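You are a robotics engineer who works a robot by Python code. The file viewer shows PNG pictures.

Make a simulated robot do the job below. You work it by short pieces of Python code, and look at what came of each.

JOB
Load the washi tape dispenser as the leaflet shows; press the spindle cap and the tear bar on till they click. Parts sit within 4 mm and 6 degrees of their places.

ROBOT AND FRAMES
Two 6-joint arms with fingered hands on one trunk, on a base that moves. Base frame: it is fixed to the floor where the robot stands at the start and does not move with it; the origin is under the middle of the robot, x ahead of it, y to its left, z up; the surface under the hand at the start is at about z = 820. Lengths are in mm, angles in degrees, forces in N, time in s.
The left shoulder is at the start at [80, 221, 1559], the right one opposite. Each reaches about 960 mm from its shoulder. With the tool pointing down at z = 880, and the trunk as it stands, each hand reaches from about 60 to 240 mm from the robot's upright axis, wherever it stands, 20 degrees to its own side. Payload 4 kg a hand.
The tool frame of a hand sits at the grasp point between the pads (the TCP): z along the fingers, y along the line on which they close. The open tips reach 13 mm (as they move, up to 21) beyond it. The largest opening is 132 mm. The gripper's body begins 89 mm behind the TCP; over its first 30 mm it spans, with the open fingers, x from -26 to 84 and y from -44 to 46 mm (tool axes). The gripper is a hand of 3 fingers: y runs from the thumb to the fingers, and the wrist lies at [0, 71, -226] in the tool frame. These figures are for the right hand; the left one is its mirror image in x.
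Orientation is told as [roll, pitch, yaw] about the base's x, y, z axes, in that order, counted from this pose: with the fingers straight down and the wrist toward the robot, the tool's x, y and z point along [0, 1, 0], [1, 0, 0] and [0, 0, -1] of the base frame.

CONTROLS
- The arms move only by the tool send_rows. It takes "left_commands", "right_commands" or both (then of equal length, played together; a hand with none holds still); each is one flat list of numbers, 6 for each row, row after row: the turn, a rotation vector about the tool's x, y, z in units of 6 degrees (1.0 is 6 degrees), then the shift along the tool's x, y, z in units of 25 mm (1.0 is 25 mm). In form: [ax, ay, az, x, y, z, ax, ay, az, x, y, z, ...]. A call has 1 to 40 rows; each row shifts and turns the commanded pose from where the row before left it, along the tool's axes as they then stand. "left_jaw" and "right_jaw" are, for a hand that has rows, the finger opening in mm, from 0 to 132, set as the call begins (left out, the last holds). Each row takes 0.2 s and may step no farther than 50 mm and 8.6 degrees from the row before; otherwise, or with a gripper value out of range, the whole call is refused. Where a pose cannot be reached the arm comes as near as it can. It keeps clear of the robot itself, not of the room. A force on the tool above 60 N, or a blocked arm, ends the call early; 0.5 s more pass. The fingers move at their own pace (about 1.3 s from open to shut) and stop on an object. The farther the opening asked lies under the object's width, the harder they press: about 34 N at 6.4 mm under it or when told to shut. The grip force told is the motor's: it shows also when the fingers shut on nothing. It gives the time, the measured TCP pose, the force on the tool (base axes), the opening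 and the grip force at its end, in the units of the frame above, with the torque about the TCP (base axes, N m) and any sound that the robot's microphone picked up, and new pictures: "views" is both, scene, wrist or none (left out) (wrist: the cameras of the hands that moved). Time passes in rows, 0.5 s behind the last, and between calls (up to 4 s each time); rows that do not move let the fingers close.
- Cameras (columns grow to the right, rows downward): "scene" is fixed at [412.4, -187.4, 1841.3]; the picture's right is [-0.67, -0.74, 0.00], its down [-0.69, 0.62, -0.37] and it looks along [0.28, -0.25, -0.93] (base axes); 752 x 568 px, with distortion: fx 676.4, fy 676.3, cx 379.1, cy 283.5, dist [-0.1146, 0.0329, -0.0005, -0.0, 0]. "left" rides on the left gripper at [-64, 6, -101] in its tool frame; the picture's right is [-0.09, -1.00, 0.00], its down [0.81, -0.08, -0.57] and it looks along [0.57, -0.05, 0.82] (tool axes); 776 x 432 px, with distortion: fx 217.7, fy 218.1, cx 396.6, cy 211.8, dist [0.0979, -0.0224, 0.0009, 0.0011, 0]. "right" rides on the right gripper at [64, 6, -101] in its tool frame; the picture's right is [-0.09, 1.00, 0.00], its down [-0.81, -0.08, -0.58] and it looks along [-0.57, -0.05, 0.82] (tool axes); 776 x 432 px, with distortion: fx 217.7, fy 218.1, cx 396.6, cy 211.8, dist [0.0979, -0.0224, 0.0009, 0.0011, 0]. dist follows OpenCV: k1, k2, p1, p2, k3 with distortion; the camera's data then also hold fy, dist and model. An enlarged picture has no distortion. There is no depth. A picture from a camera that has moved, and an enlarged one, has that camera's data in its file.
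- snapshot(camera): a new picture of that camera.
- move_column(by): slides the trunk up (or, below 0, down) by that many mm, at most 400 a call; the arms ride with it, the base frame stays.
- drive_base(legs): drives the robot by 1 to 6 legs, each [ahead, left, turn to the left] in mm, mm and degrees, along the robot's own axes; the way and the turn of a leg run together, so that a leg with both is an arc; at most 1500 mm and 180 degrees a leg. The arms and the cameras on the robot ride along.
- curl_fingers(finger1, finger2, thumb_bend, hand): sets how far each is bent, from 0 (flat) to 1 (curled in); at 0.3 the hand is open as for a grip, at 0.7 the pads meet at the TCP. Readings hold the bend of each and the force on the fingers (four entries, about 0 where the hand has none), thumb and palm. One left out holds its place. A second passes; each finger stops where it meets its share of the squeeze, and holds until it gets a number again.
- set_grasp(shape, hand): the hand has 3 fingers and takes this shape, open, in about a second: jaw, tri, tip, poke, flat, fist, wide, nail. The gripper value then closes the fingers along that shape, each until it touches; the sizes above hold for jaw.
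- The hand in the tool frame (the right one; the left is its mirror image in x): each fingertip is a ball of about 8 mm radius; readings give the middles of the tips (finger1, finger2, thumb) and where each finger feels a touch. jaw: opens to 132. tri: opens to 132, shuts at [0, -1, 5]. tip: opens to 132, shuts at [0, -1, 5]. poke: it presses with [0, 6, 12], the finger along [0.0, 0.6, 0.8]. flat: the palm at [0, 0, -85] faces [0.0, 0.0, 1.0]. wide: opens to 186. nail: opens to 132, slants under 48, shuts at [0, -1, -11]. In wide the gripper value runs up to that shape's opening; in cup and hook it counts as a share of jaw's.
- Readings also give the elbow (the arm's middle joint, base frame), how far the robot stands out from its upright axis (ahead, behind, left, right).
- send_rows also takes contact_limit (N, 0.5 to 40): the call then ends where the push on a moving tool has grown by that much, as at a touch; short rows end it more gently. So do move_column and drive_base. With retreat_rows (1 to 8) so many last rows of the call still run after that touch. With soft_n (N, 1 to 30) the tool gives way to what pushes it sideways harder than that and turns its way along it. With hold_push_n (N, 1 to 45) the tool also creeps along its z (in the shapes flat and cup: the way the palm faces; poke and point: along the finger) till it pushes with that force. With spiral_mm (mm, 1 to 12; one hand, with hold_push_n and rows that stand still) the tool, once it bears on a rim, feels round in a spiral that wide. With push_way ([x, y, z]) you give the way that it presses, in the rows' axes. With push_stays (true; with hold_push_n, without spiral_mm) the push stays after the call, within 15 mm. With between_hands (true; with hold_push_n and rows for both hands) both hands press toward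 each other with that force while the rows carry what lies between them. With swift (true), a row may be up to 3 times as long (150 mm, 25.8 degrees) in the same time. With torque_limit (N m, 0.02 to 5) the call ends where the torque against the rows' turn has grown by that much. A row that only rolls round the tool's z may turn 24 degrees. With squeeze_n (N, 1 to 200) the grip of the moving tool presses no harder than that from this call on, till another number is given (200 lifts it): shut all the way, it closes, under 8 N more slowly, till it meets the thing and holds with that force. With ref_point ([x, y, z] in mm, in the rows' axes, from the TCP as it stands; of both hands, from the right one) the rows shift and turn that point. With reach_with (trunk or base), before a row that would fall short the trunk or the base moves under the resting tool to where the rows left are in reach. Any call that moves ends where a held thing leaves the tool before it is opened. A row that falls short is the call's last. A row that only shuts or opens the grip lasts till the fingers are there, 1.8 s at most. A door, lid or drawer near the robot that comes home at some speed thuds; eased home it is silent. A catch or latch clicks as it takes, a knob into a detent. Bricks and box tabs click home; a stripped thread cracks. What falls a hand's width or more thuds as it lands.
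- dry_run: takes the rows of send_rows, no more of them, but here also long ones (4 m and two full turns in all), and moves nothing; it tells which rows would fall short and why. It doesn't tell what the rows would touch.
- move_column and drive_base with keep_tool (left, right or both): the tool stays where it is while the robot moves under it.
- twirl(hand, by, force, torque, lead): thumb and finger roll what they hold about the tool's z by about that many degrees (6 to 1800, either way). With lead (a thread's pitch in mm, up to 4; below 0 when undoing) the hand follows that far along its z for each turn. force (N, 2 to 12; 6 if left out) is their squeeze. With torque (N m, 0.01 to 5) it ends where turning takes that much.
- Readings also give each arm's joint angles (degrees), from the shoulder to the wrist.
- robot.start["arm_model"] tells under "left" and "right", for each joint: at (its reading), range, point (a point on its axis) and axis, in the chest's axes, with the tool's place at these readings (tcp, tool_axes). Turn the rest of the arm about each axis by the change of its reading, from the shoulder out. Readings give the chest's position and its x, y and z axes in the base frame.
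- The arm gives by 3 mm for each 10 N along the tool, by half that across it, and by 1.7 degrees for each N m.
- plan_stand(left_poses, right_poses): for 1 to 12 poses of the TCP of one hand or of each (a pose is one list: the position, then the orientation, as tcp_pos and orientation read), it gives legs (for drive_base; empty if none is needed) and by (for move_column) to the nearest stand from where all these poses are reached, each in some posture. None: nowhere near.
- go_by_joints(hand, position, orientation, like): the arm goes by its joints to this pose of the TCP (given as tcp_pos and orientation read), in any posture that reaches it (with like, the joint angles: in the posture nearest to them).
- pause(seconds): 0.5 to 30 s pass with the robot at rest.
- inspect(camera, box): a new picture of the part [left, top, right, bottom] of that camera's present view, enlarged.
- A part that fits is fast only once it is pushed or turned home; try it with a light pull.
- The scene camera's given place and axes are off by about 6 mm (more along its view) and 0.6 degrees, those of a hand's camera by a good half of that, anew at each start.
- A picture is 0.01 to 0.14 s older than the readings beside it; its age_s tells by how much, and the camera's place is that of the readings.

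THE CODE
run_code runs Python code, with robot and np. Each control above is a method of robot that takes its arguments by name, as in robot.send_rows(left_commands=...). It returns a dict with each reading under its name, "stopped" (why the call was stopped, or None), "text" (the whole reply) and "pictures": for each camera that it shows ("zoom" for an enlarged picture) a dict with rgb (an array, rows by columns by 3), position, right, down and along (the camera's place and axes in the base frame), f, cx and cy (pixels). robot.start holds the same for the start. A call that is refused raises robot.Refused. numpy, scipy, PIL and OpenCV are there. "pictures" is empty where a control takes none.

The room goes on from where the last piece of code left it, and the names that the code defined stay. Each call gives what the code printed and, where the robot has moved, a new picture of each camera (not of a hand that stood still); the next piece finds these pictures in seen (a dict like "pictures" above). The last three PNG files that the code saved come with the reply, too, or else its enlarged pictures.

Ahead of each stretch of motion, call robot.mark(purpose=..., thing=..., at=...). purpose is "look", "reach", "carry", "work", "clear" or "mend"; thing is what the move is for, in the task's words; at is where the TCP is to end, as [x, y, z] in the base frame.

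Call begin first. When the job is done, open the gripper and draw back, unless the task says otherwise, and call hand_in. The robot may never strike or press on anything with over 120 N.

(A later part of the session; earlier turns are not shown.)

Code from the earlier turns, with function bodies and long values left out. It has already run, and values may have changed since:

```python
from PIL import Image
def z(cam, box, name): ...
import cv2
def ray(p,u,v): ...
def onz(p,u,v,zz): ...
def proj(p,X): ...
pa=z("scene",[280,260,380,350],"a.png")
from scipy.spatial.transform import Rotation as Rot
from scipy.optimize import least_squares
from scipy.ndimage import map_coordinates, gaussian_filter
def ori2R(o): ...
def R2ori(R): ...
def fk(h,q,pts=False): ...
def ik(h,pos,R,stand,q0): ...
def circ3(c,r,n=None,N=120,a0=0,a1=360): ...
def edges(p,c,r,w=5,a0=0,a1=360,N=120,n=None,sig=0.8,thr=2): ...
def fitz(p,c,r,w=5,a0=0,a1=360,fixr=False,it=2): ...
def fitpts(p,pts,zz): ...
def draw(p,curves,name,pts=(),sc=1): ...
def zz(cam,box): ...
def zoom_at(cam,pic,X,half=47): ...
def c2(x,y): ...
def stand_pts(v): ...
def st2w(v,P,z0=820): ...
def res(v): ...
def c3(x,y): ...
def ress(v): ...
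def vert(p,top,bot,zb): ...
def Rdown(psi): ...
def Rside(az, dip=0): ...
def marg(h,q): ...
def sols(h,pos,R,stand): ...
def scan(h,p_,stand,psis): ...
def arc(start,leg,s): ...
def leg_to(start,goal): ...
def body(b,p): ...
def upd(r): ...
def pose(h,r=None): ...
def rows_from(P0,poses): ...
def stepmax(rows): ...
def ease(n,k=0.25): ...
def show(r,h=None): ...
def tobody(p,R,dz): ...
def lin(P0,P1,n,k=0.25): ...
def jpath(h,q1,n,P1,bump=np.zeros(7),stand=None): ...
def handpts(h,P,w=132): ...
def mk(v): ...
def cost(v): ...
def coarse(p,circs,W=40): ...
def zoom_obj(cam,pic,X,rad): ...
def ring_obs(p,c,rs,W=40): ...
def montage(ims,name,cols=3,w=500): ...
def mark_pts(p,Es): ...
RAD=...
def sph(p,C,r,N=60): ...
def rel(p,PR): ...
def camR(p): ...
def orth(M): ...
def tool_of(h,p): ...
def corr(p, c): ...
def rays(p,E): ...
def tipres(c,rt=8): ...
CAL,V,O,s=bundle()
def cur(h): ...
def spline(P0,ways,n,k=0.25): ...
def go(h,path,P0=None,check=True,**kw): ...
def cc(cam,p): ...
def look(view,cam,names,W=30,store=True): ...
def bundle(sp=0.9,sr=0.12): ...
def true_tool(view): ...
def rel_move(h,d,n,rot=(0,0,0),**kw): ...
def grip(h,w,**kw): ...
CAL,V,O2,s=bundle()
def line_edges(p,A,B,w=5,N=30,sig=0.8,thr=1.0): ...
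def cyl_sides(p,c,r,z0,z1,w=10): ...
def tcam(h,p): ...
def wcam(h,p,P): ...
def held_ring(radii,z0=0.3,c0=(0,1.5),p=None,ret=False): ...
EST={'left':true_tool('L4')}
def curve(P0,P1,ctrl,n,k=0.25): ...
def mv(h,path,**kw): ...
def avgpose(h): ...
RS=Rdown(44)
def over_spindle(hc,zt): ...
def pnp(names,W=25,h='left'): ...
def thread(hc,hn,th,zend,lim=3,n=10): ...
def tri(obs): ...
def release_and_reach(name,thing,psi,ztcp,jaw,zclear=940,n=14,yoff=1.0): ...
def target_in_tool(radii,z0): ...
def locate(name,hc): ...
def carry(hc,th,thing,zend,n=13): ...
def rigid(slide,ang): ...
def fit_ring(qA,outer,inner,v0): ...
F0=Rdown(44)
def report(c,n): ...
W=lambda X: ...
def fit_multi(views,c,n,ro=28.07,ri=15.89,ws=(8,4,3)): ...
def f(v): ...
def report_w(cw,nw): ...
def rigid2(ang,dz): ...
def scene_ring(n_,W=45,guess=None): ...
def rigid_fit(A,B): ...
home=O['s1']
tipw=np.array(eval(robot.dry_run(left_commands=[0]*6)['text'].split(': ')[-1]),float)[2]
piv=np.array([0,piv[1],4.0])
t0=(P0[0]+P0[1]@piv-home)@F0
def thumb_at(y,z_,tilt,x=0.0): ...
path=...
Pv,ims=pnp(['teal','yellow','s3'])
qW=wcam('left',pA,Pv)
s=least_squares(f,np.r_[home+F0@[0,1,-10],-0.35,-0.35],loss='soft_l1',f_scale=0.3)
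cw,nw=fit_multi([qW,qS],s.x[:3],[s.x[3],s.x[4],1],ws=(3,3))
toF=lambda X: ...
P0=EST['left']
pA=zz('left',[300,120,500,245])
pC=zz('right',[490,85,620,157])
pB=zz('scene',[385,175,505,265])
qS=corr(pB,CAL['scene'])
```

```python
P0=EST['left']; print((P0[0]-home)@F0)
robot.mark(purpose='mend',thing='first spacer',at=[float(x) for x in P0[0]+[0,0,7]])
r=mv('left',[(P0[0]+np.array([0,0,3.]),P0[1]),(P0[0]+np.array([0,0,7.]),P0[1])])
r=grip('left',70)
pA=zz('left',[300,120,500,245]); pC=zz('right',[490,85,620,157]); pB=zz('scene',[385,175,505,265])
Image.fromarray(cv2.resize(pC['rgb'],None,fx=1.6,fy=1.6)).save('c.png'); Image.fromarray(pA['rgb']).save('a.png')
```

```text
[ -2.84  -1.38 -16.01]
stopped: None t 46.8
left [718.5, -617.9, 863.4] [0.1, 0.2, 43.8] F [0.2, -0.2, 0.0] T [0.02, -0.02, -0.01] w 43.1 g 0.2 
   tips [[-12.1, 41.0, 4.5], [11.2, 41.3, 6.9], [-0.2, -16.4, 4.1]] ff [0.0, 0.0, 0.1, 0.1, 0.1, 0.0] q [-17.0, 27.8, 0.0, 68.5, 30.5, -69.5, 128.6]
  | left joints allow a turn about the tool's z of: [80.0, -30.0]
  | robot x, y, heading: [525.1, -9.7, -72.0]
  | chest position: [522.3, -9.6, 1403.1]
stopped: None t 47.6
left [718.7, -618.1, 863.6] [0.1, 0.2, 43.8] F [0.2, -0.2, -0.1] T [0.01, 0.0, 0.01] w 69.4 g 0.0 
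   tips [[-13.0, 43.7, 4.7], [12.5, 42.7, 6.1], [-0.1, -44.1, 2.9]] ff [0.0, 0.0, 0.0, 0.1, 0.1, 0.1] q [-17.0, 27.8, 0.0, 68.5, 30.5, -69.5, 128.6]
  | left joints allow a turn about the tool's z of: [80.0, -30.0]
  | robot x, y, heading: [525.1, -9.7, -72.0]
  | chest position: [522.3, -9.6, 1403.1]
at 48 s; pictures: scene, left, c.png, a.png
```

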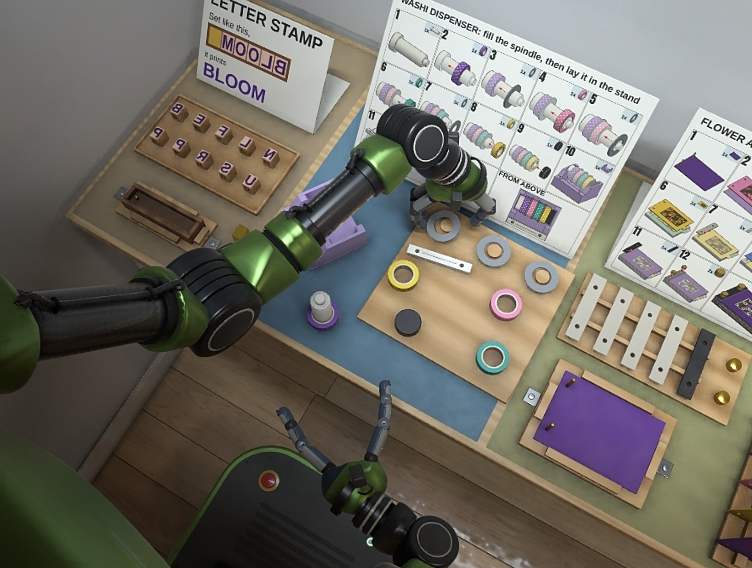

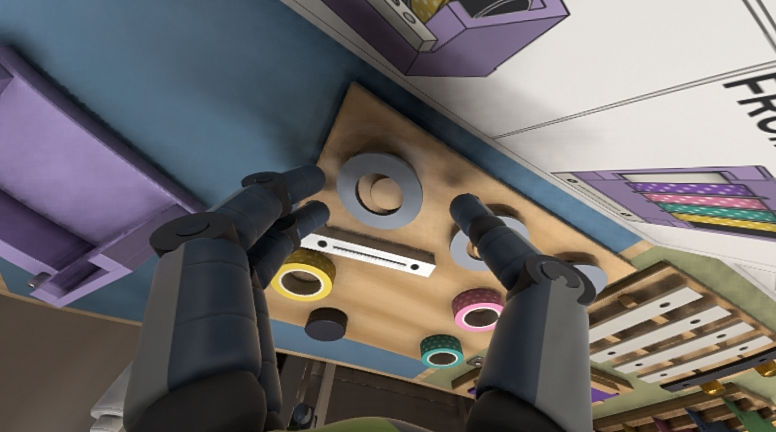

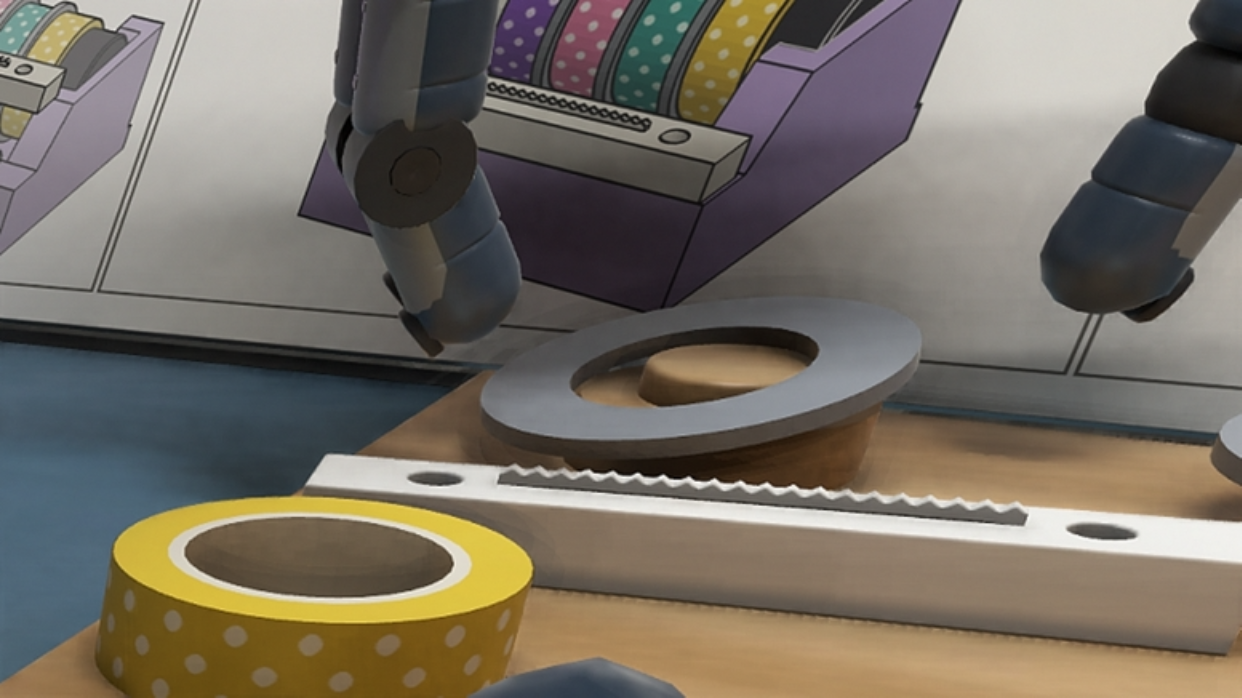

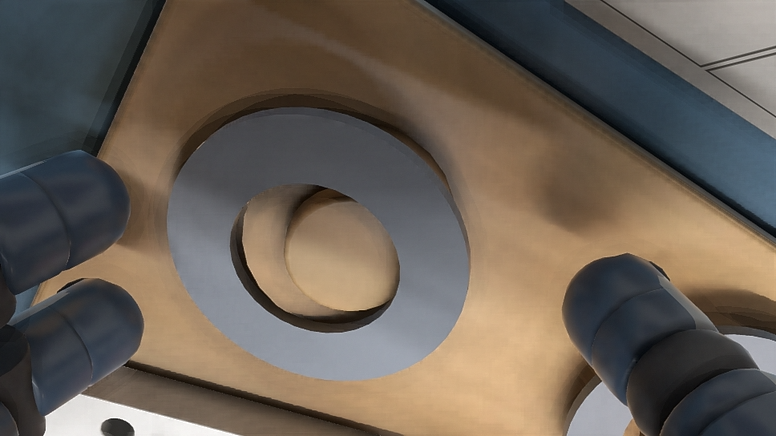

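```python
Pv,ims=pnp(['teal','yellow','pink']); EST['left']=Pv
qW=wcam('left',pA,Pv); qS=corr(pB,CAL['scene'])
n0=F0@np.array([0.04,0.2,-0.98]); cw,nw=fit_multi([qW,qS],home+F0@np.array([1.1,5.3,-2]),n0,ws=(8,4,3)); C=report_w(cw,nw); print('tcp',(Pv[0]-home)@F0)
rc=(cw-home)@F0
def ball(y,z_): return home+F0@np.array([rc[0],y-43.2,z_-5.5]),F0
y0=rc[1]+33.5
path=[ball(y0+4.5,-9),ball(y0+3.5,-1),ball(y0+2.5,2.6),ball(y0,2.7),ball(y0-0.8,1.6),ball(y0-1.6,-0.5),ball(y0-3,-1.6),ball(y0-4.8,-1.2)]
robot.mark(purpose='mend',thing='first spacer',at=[float(x) for x in path[-1][0]])
r=mv('left',path,contact_limit=2.0)
pA=zz('left',[280,120,480,245]); pC=zz('right',[490,85,620,157])
Image.fromarray(cv2.resize(pC['rgb'],None,fx=1.6,fy=1.6)).save('c.png'); Image.fromarray(pA['rgb']).save('a.png')
```

```text
pnp shift [ 0.75  0.12 -1.35  0.11 -0.04 -0.02] cost 29.2
res 0.004099986871462846
top centre [[ 1.64  5.49 -1.73]] tilt 12.675961512603301 n [ 0.06  0.21 -0.98] lowest mid-edge [ 9.4  31.41  5.89] highest [ -6.3  -21.07  -6.42]
tcp [ -3.27  -0.76 -21.66]
stopped: None t 51.0
left [709.1, -620.0, 848.4] [0.1, 0.2, 43.8] F [-0.5, -0.1, 0.1] T [0.01, -0.04, 0.01] w 70.0 g 0.0 
   tips [[-13.0, 43.7, 4.7], [12.5, 42.7, 6.1], [-0.1, -44.1, 2.9]] ff [0.1, 0.0, 0.1, 0.0, 0.0, 0.0] q [-18.0, 28.1, 0.0, 65.7, 30.6, -66.8, 128.1]
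  | left joints allow a turn about the tool's z of: [70.0, -30.0]
  | robot x, y, heading: [525.1, -9.7, -72.0]
  | chest position: [522.4, -9.6, 1403.1]
at 51 s; pictures: scene, left, c.png, a.png
```

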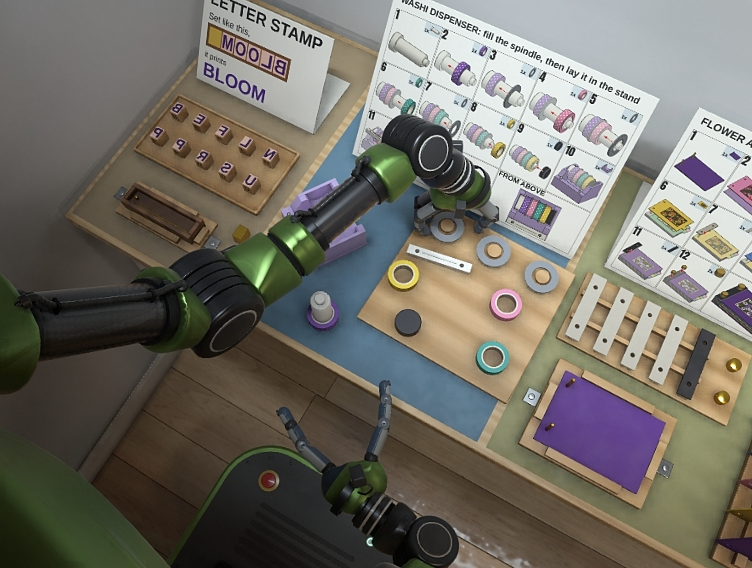

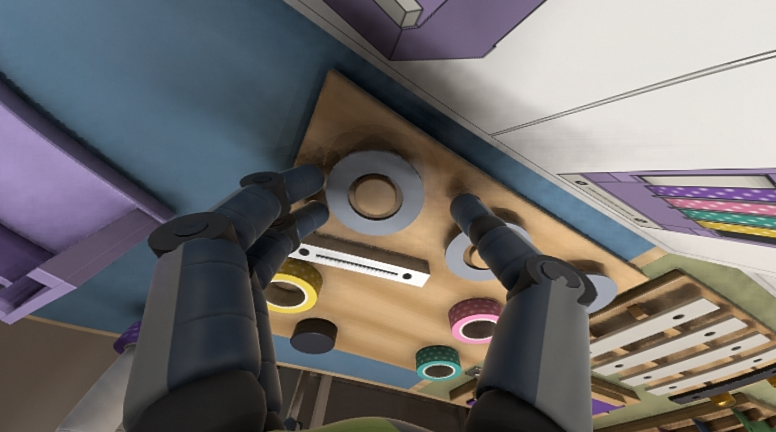

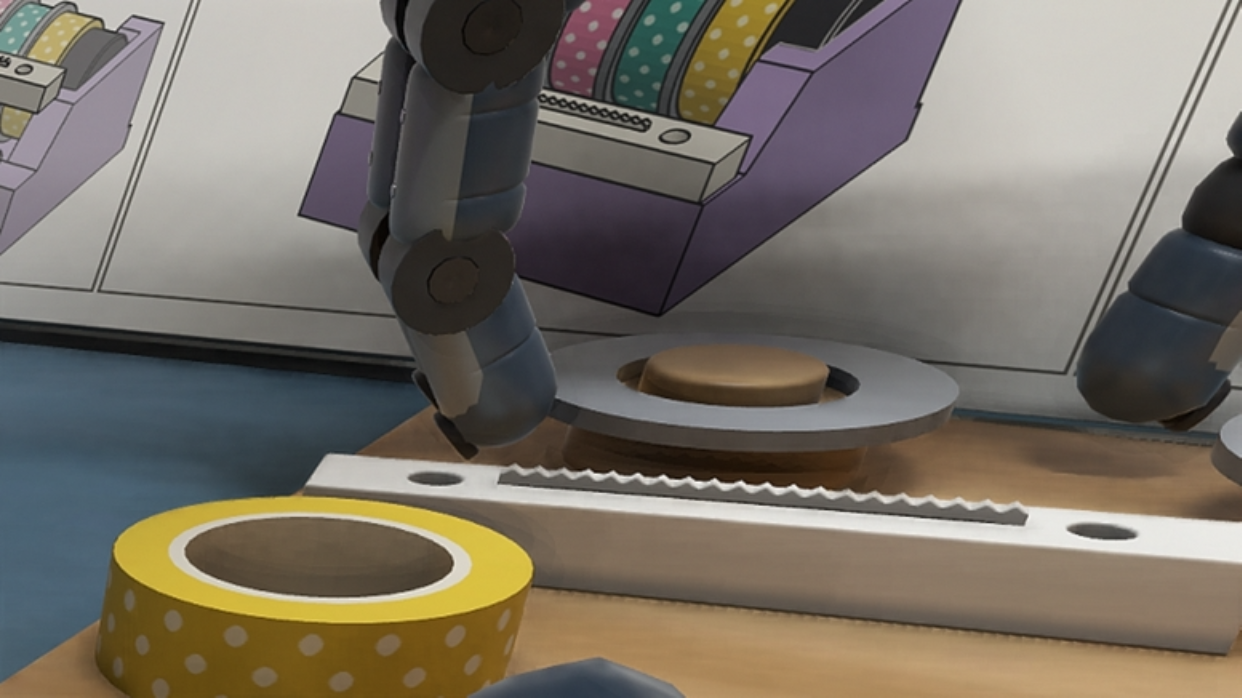

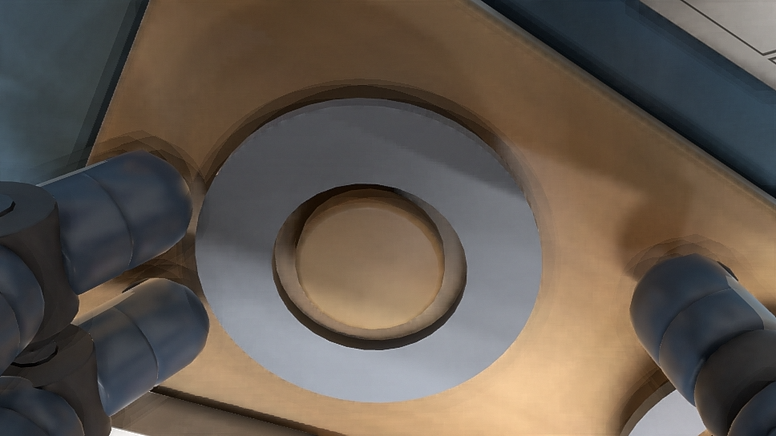

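```python
hc,hn,im=held_ring(RAD['s1'],6.7,c0=(0,9),p=pA)
Pv,ims=pnp(['teal','yellow','pink']); print('ring by pnp pose',Pv[0]+Pv[1]@hc-home)
R=Pv[1]; ringw=Pv[0]+R@hc; EST['left']=Pv
pC2=zz('right',[525,100,625,156]); qC=corr(pC2,CAL['right'])
# shift the right camera so that the spacer fits
E=[edges(qC,ringw,28.07,10,a0=200,a1=400),]
d=coarse(qC,[(ringw,28.07,0,360,None),(ringw-[0,0,3],28.07,30,200,None),(ringw,15.89,0,360,None)],25); print(d)
qC['cx']+=d[0]; qC['cy']+=d[1]
tips=np.array([[-12,43.2,5.2],[12,43.2,5.2],[0,-44.1,4.0]])
draw(qC,[circ3(ringw,28.07,None,60),circ3(ringw-[0,0,3],28.07,None,60),circ3(ringw,15.89,None,40)]+[sph(qC,Pv[0]+R@t,8,40) for t in tips],'a.png',sc=2)
qW=wcam('left',pA,Pv); draw(qW,[circ3(ringw,28.07,None,60)]+[sph(qW,Pv[0]+R@t,8,40) for t in tips],'b.png',sc=2)
```

```text
held ring centre [-0.59  7.45  7.56] tilt [-0.05  0.19] res 0.015
pnp shift [-0.01  0.87  0.77 -0.09  0.1  -0.01] cost 19.6
ring by pnp pose [-1.88  0.53 -0.1 ]
[5 6]
at 51 s; pictures: a.png, b.png
```

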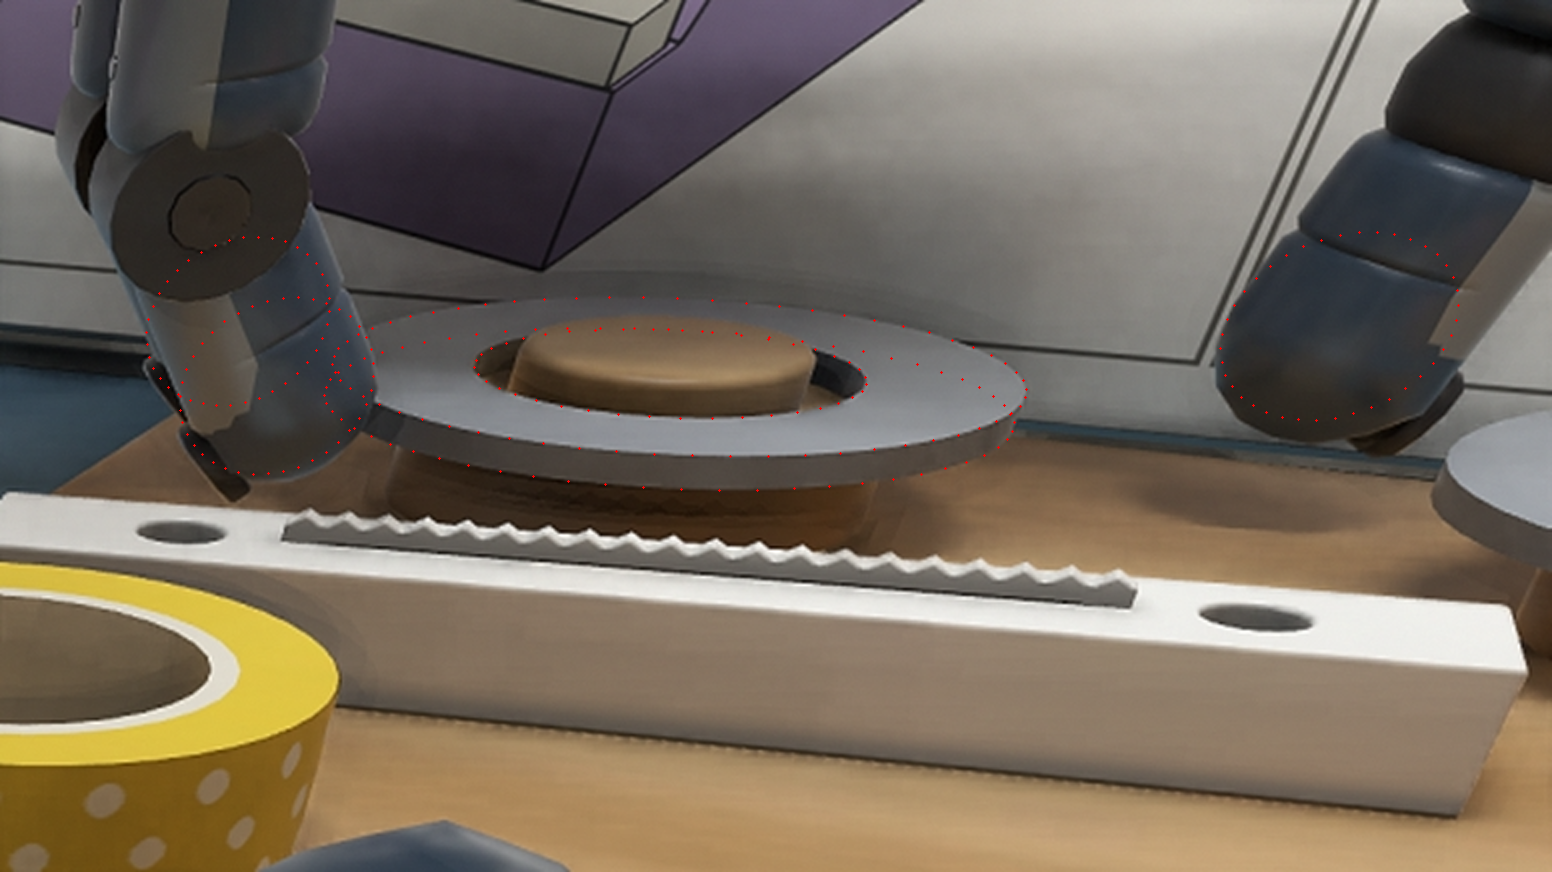

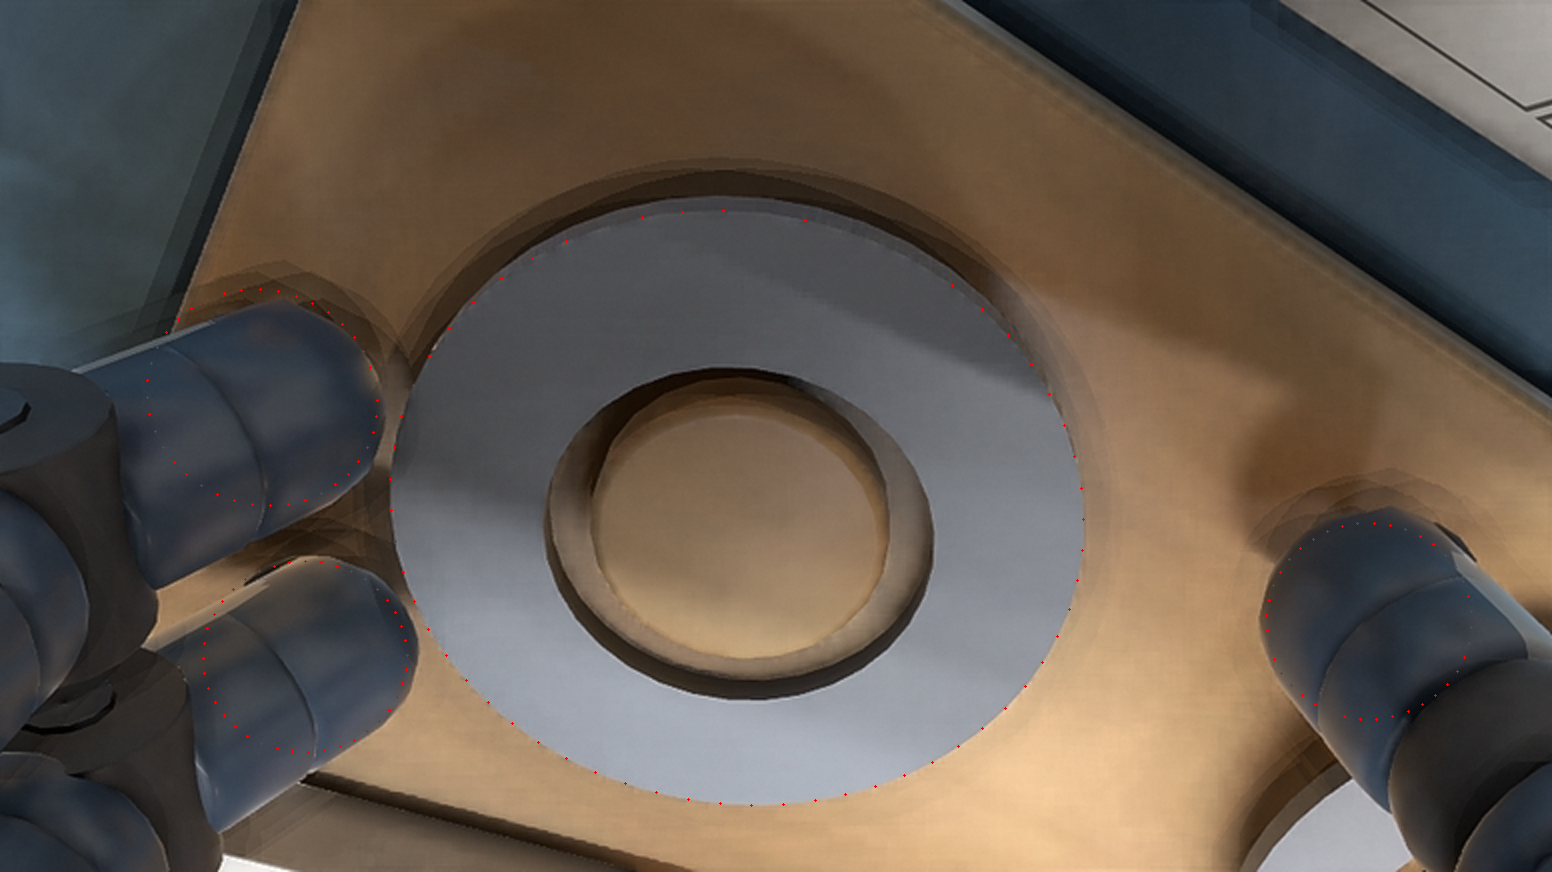

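```python
robot.mark(purpose='reach',thing='first spacer',at=[float(x) for x in EST['left'][0]+R@np.array([-0.59,6.35,4.66])])
P0=EST['left']; Rg=P0[1]@Rot.from_euler('x',-0.5,degrees=True).as_matrix()
r=mv('left',[(P0[0]+P0[1]@np.array([-0.4,4.5,1.5]),P0[1]),(P0[0]+P0[1]@np.array([-0.59,6.35,4.66]),Rg)],contact_limit=3)
hc,hn,im0=target_in_tool(RAD['s1'],2.9)
r=upd(robot.send_rows(left_commands=[0.]*6,left_jaw=51,squeeze_n=3)); show(r,'left')
hc,hn,im=target_in_tool(RAD['s1'],2.9)
pC=zz('right',[515,95,625,157]); Image.fromarray(cv2.resize(pC['rgb'],None,fx=1.6,fy=1.6)).save('c.png'); Image.fromarray(im).save('a.png')
```

```text
stopped: None t 51.8
left [712.7, -615.3, 843.7] [0.1, -0.4, 43.7] F [-0.5, 0.2, 0.5] T [0.03, -0.02, 0.01] w 70.0 g 0.0 
   tips [[-13.0, 43.7, 4.7], [12.5, 42.7, 6.1], [-0.1, -44.1, 2.9]] ff [0.0, 0.0, 0.1, 0.1, 0.1, 0.0] q [-17.6, 27.7, 0.0, 65.7, 30.4, -67.1, 127.8]
  | left joints allow a turn about the tool's z of: [70.0, -30.0]
  | robot x, y, heading: [525.1, -9.7, -72.0]
  | chest position: [522.4, -9.6, 1403.1]
held ring centre [-0.31  1.39  3.35] tilt [-0.09 -0.38] res 0.031
stopped: None t 53.2
left [712.6, -615.1, 843.5] [0.1, -0.4, 43.7] F [0.3, -0.5, 0.3] T [0.0, 0.02, -0.02] w 50.5 g 1.9 
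   tips [[-12.2, 34.0, 5.4], [12.5, 34.1, 4.9], [0.3, -32.9, 4.2]] ff [1.3, 1.1, 0.0, 0.1, 2.3, 0.1] q [-17.6, 27.7, 0.0, 65.7, 30.4, -67.0, 127.8]
  | left joints allow a turn about the tool's z of: [70.0, -30.0]
  | robot x, y, heading: [525.1, -9.7, -72.0]
  | chest position: [522.3, -9.6, 1403.1]
held ring centre [-0.72  0.74  2.95] tilt [ 0.25 -0.38] res 0.034
at 53 s; pictures: scene, left, c.png, a.png
```

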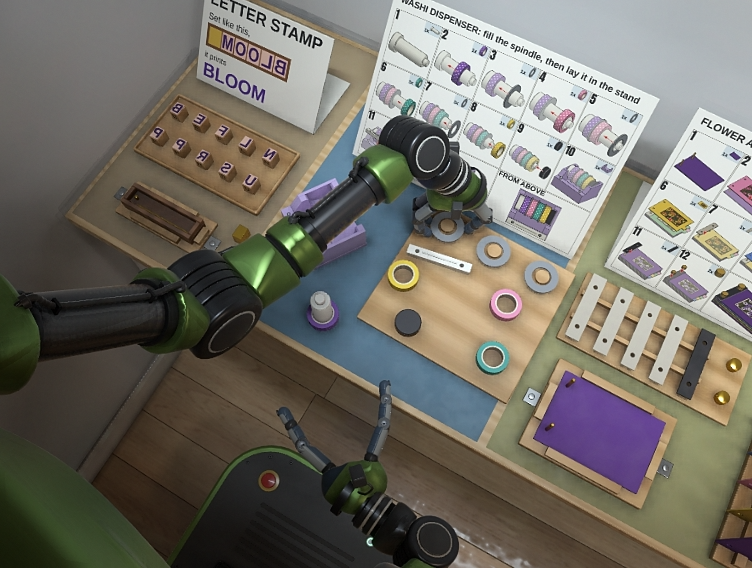

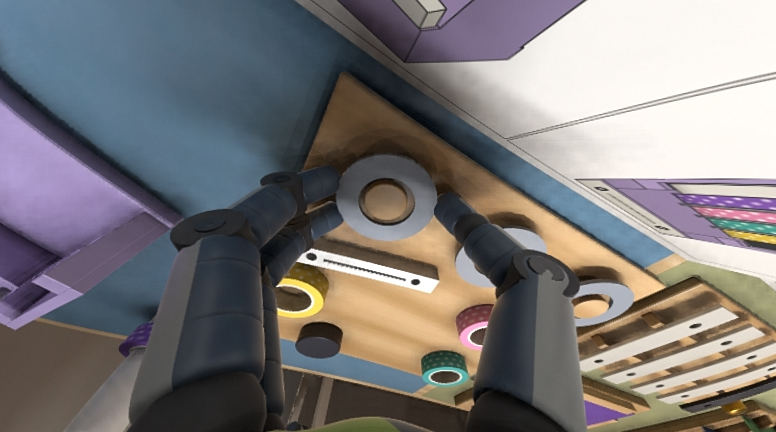

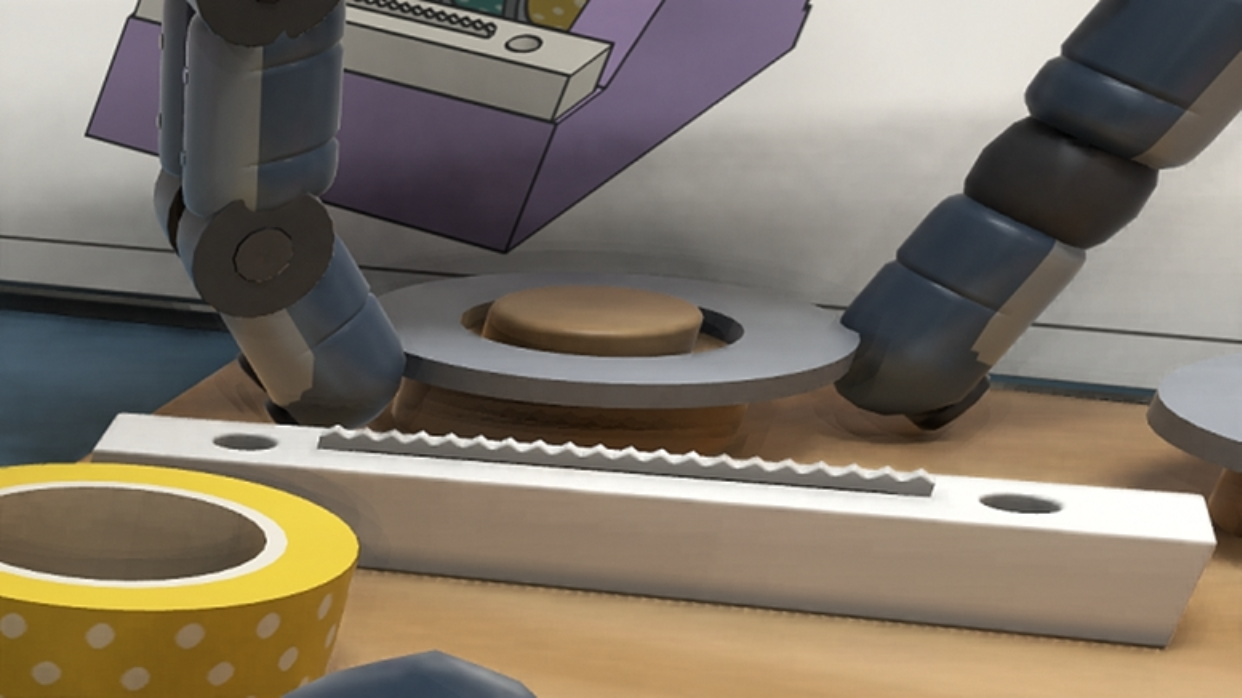

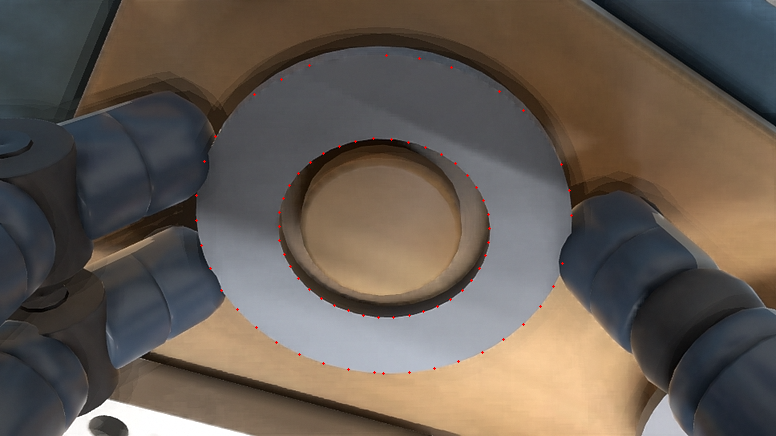

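```python
robot.mark(purpose='carry',thing='first spacer',at=[734,-361,854])
P0=EST['left']; r=mv('left',[(P0[0]+[0,0,3.],P0[1]),(P0[0]+[0,0,9.],P0[1])])
hc,hn,im=target_in_tool(RAD['s1'],2.9); Image.fromarray(im).save('a.png')
```

```text
stopped: None t 54.1
left [713.8, -614.2, 852.3] [0.1, -0.4, 43.7] F [-0.4, 0.2, -0.6] T [-0.01, 0.02, -0.02] w 50.5 g 0.9 
   tips [[-12.2, 34.0, 5.4], [12.5, 34.1, 4.9], [0.3, -32.9, 4.2]] ff [0.6, 0.7, 0.1, 0.0, 1.3, 0.0] q [-17.6, 27.5, 0.0, 67.3, 30.1, -68.3, 128.6]
  | left joints allow a turn about the tool's z of: [80.0, -30.0]
  | robot x, y, heading: [525.1, -9.7, -72.0]
  | chest position: [522.3, -9.5, 1403.1]
held ring centre [-0.73  0.7   3.34] tilt [ 0.75 -0.2 ] res 0.034
at 54 s; pictures: scene, left, a.png
```

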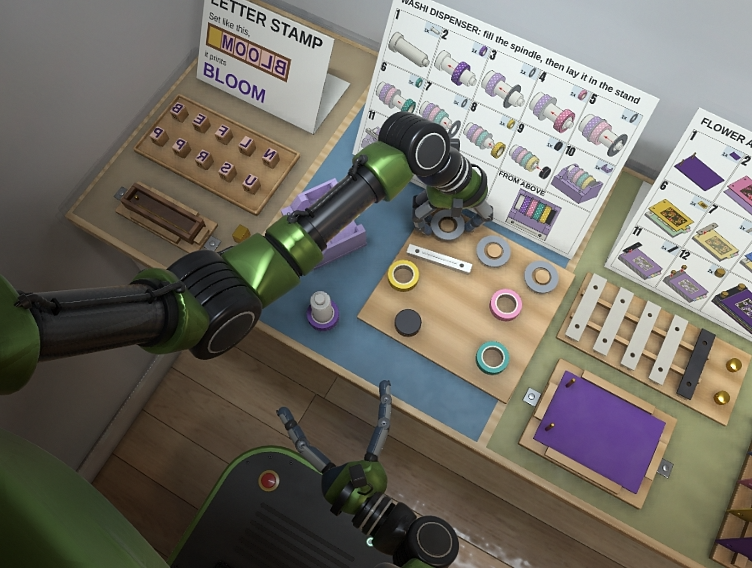

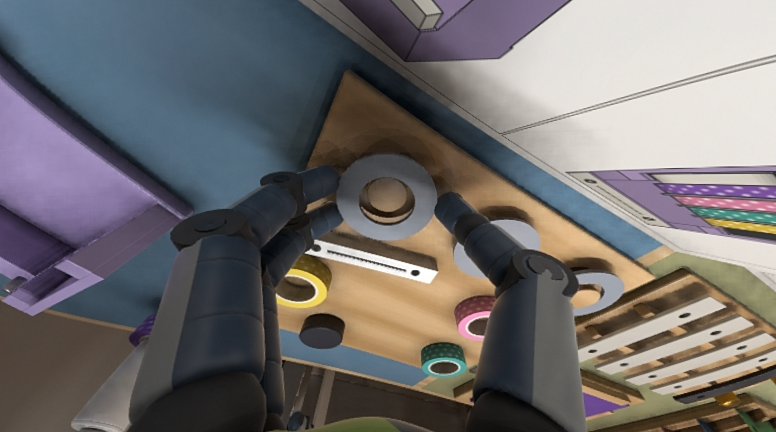

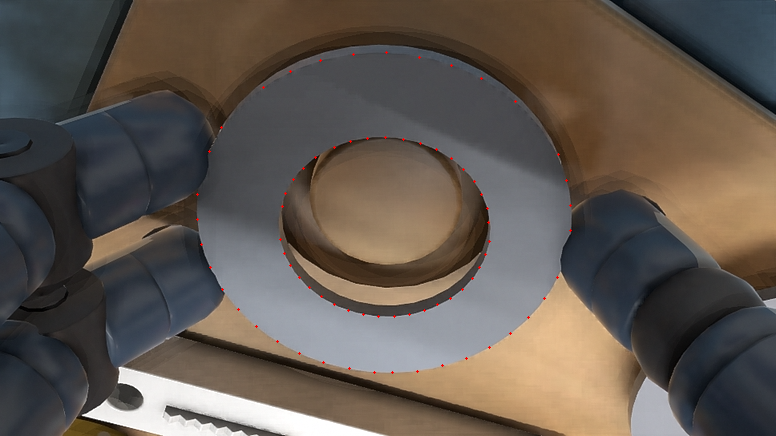

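```python
def spindle_shift():
    p=zz('scene',[280,260,380,350]); a=cv2.cvtColor(pa['rgb'],cv2.COLOR_RGB2GRAY).astype(np.float32); b=cv2.cvtColor(p['rgb'],cv2.COLOR_RGB2GRAY).astype(np.float32)
    g=lambda im:np.hypot(*np.gradient(gaussian_filter(im,1.0)))
    T=g(a)[205:290,272:354]; M=cv2.matchTemplate(g(b)[185:310,252:374],T,cv2.TM_CCOEFF_NORMED); iy,ix=np.unravel_index(M.argmax(),M.shape)
    sub=lambda m,i:i+0.5*(m[i-1]-m[i+1])/(m[i-1]-2*m[i]+m[i+1]) if 0<i<len(m)-1 else i
    dx,dy=sub(M[iy],ix)-20,sub(M[:,ix],iy)-20; q=corr(pa,CAL['scene'])
    d=onz(q,312+dx,240+dy,914)-onz(q,312,240,914); print('spindle shift',d[:2],'match',M.max().round(2)); return d[:2]
SP0=np.array([734.0,-361.3]); SP=SP0+spindle_shift()
P0=EST['left']; P1=over_spindle(hc,914+4+3+3.3); d=np.r_[(P1[0]-P0[0])[:2],0]; d/=np.linalg.norm(d)
path=curve(P0,P1,[P0[0]+[0,0,60],np.r_[P0[0][:2],P1[0][2]+40]+d*25,P1[0]-d*25+[0,0,32]],13,k=0.25)
r=mv('left',path)
hc,hn,im=target_in_tool(RAD['s1'],3.3)
pR=zz('right',[330,55,490,144]); Image.fromarray(pR['rgb']).save('b.png'); Image.fromarray(im).save('a.png')
Pv,ims=pnp(['yellow','teal','pink']); print('ring centre',Pv[0]+Pv[1]@hc,'spindle',SP)
```

```text
spindle shift [-0.01 -0.02] match 0.9
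stopped: None t 57.7
left [733.3, -362.0, 926.1] [0.1, -0.4, 43.7] F [-0.2, -0.8, -0.1] T [-0.02, 0.0, -0.01] w 50.5 g 0.7 
   tips [[-12.2, 34.0, 5.4], [12.5, 34.1, 4.9], [0.3, -32.9, 4.2]] ff [0.7, 0.7, 0.0, 0.0, 1.3, 0.0] q [-13.5, -8.8, 0.0, 126.5, 29.8, -90.2, 136.7]
  | left joints allow a turn about the tool's z of: [40.0, -30.0]
  | robot x, y, heading: [525.1, -9.7, -72.0]
  | chest position: [522.5, -8.4, 1402.8]
held ring centre [-0.81  0.71  3.4 ] tilt [ 0.78 -0.25] res 0.006
pnp shift [-1.33 -0.29  1.28  0.32 -0.22 -0.05] cost 21.5
ring centre [ 732.73 -361.64  922.19] spindle [ 733.99 -361.32]
at 58 s; pictures: scene, left, b.png, a.png
```

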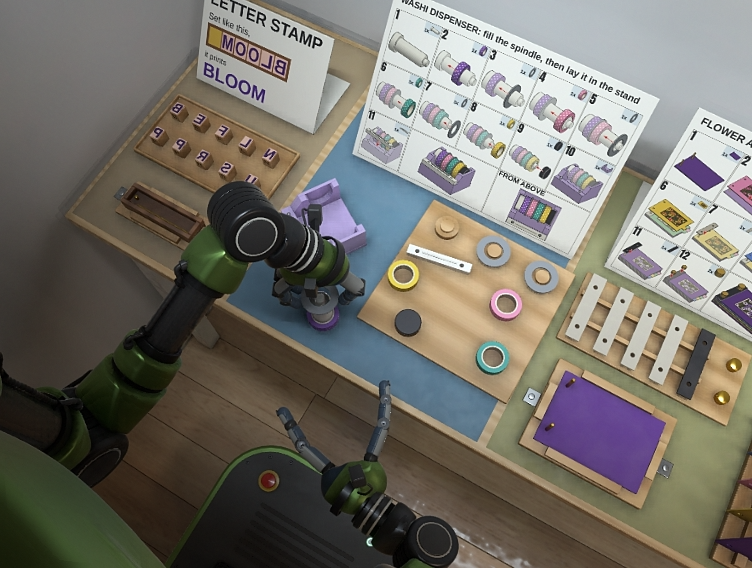

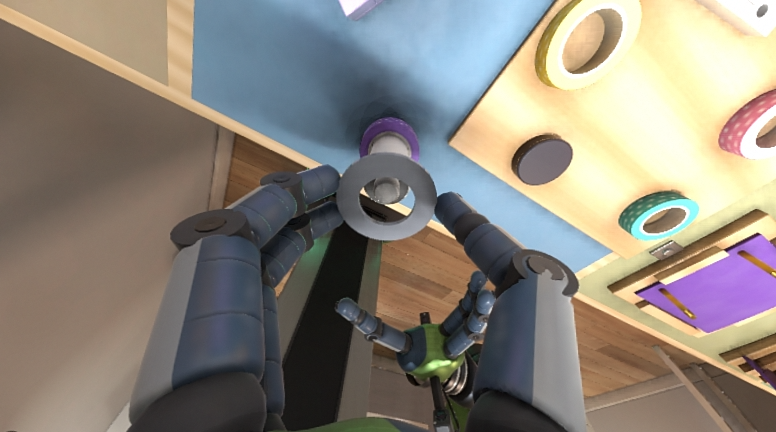

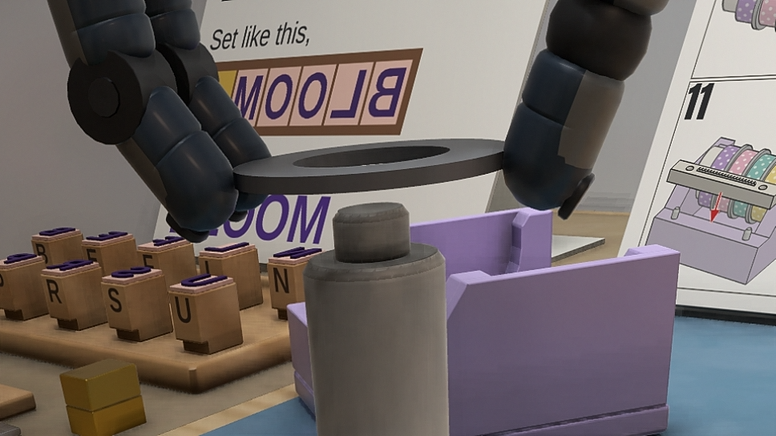

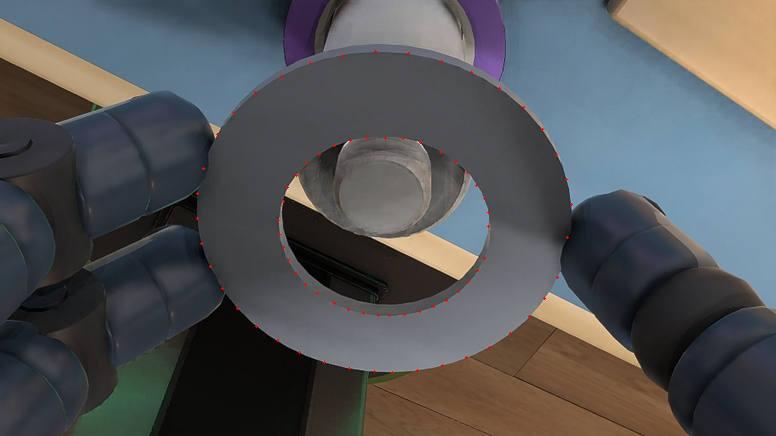

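```python
EST['left']=Pv
def thread2(hc,hn,th,zseat,lim=4):
    mid=hc+hn*th/2; P0=EST['left']; T=np.r_[SP,0]-RS@np.array([mid[0],mid[1],0]); off=hc[2]+th
    zb=[P0[0][2]-off-3,909,904,900]; zb=[z_ for z_ in zb if z_>zseat+1]
    n=max(1,int(np.ceil((zb[-1]-zseat)/12))); zb+=list(zb[-1]+(zseat-zb[-1])*np.arange(1,n+1)/n)
    return mv('left',[(np.r_[T[:2],z_+off],RS) for z_ in zb],contact_limit=lim)
r=thread2(hc,hn,3,848.9)
pR=zz('right',[320,100,500,200]); Image.fromarray(pR['rgb']).save('b.png')
```

```text
stopped: None t 61.1
left [733.4, -361.8, 856.3] [0.2, 0.2, 43.7] F [0.2, -0.1, 0.6] T [0.0, -0.01, -0.03] w 50.5 g 0.9 
   tips [[-11.8, 35.5, 4.2], [12.5, 34.1, 4.9], [0.3, -32.9, 4.2]] ff [0.8, 0.7, 0.0, 0.1, 1.2, 0.0] q [-13.0, -12.0, 0.0, 117.3, 30.9, -79.3, 129.9]
  | left joints allow a turn about the tool's z of: [50.0, -30.0]
  | robot x, y, heading: [525.1, -9.7, -72.0]
  | chest position: [522.5, -8.4, 1402.8]
at 61 s; pictures: scene, left, b.png
```

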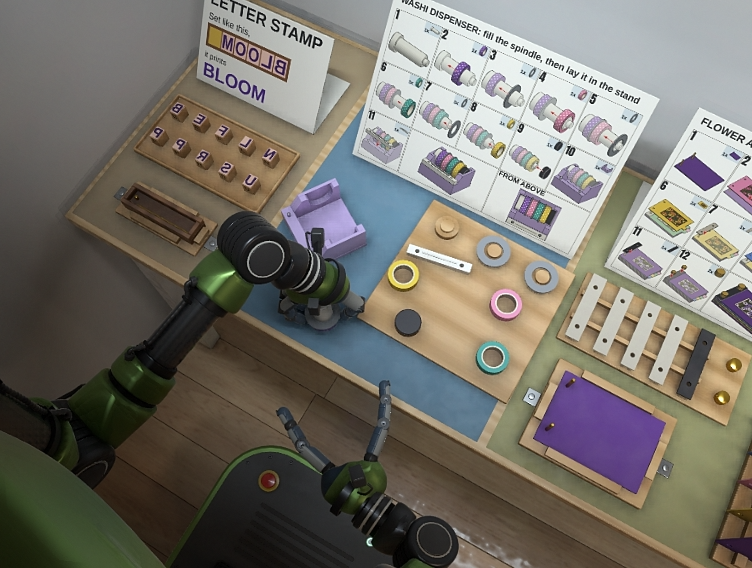

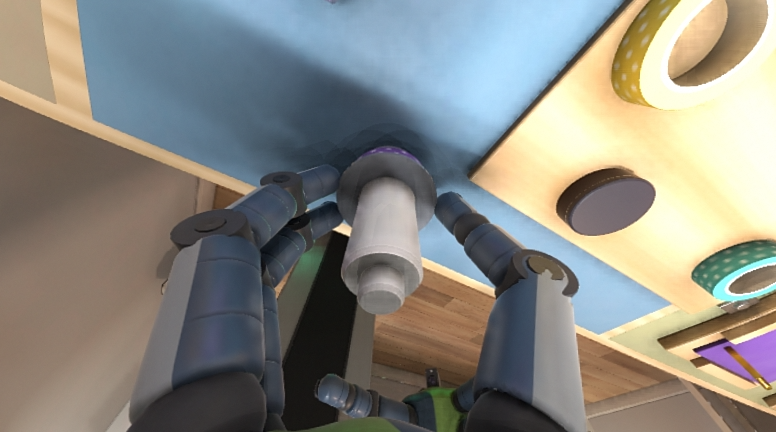

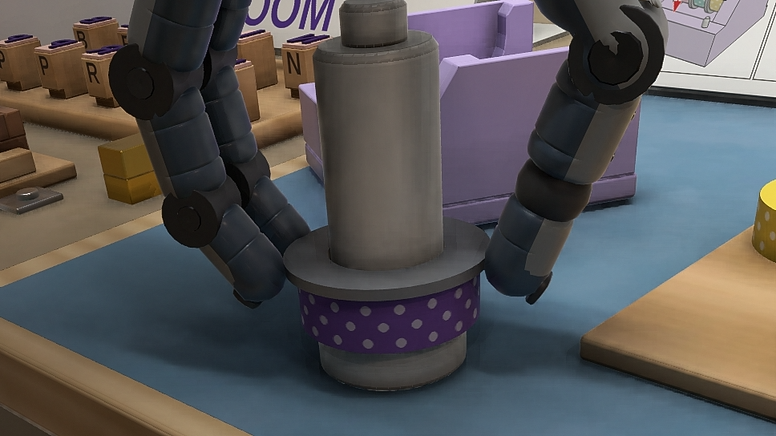

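```python
r=release_and_reach('pink','pink roll',44,842.6,66,n=16)
hc,hn,im=target_in_tool(RAD['pink'],0.4); Image.fromarray(im).save('a.png')
pR=zz('right',[320,94,500,194]); Image.fromarray(pR['rgb']).save('b.png'); spindle_shift()
```

```text
stopped: None t 62.2
left [732.8, -360.7, 854.4] [0.2, 0.2, 43.7] F [0.4, 0.7, -0.7] T [-0.03, 0.02, 0.03] w 65.7 g 0.0 
   tips [[-11.5, 40.9, 5.6], [12.2, 41.1, 5.1], [0.0, -42.0, 3.8]] ff [0.0, 0.1, 0.0, 0.0, 0.1, 0.0] q [-13.1, -12.1, 0.0, 117.3, 30.9, -79.2, 130.0]
  | left joints allow a turn about the tool's z of: [50.0, -30.0]
  | robot x, y, heading: [525.1, -9.7, -72.0]
  | chest position: [522.5, -8.3, 1402.8]
[[733, -361, 873], [733, -361, 898], [733, -361, 928], [727, -369, 941], [707, -394, 950], [687, -420, 952], [666, -446, 951], [646, -472, 948], [626, -498, 942], [606, -523, 934], [586, -548, 923], [568, -571, 907], [555, -588, 882], [553, -590, 865], [553, -590, 851], [553, -590, 845], [553, -590, 843]]
stopped: None t 66.7
left [553.5, -590.6, 841.3] [0.2, 0.1, 43.7] F [-0.1, -0.1, 1.5] T [0.02, -0.06, -0.01] w 65.7 g 0.0 
   tips [[-11.5, 40.9, 5.6], [12.2, 41.1, 5.1], [0.0, -42.0, 3.8]] ff [1.0, 0.9, 0.0, 0.1, 0.0, 0.0] q [-34.5, 27.0, 0.0, 66.5, 22.0, -59.4, 144.6]
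  | left joints allow a turn about the tool's z of: [80.0, -20.0]
  | robot x, y, heading: [525.1, -9.7, -72.0]
  | chest position: [522.6, -10.3, 1402.2]
held ring centre [0.8  2.17 0.28] tilt [-0.05  0.01] res 0.035
spindle shift [-3.41 -2.45] match 0.39
at 67 s; pictures: scene, left, a.png, b.png
```

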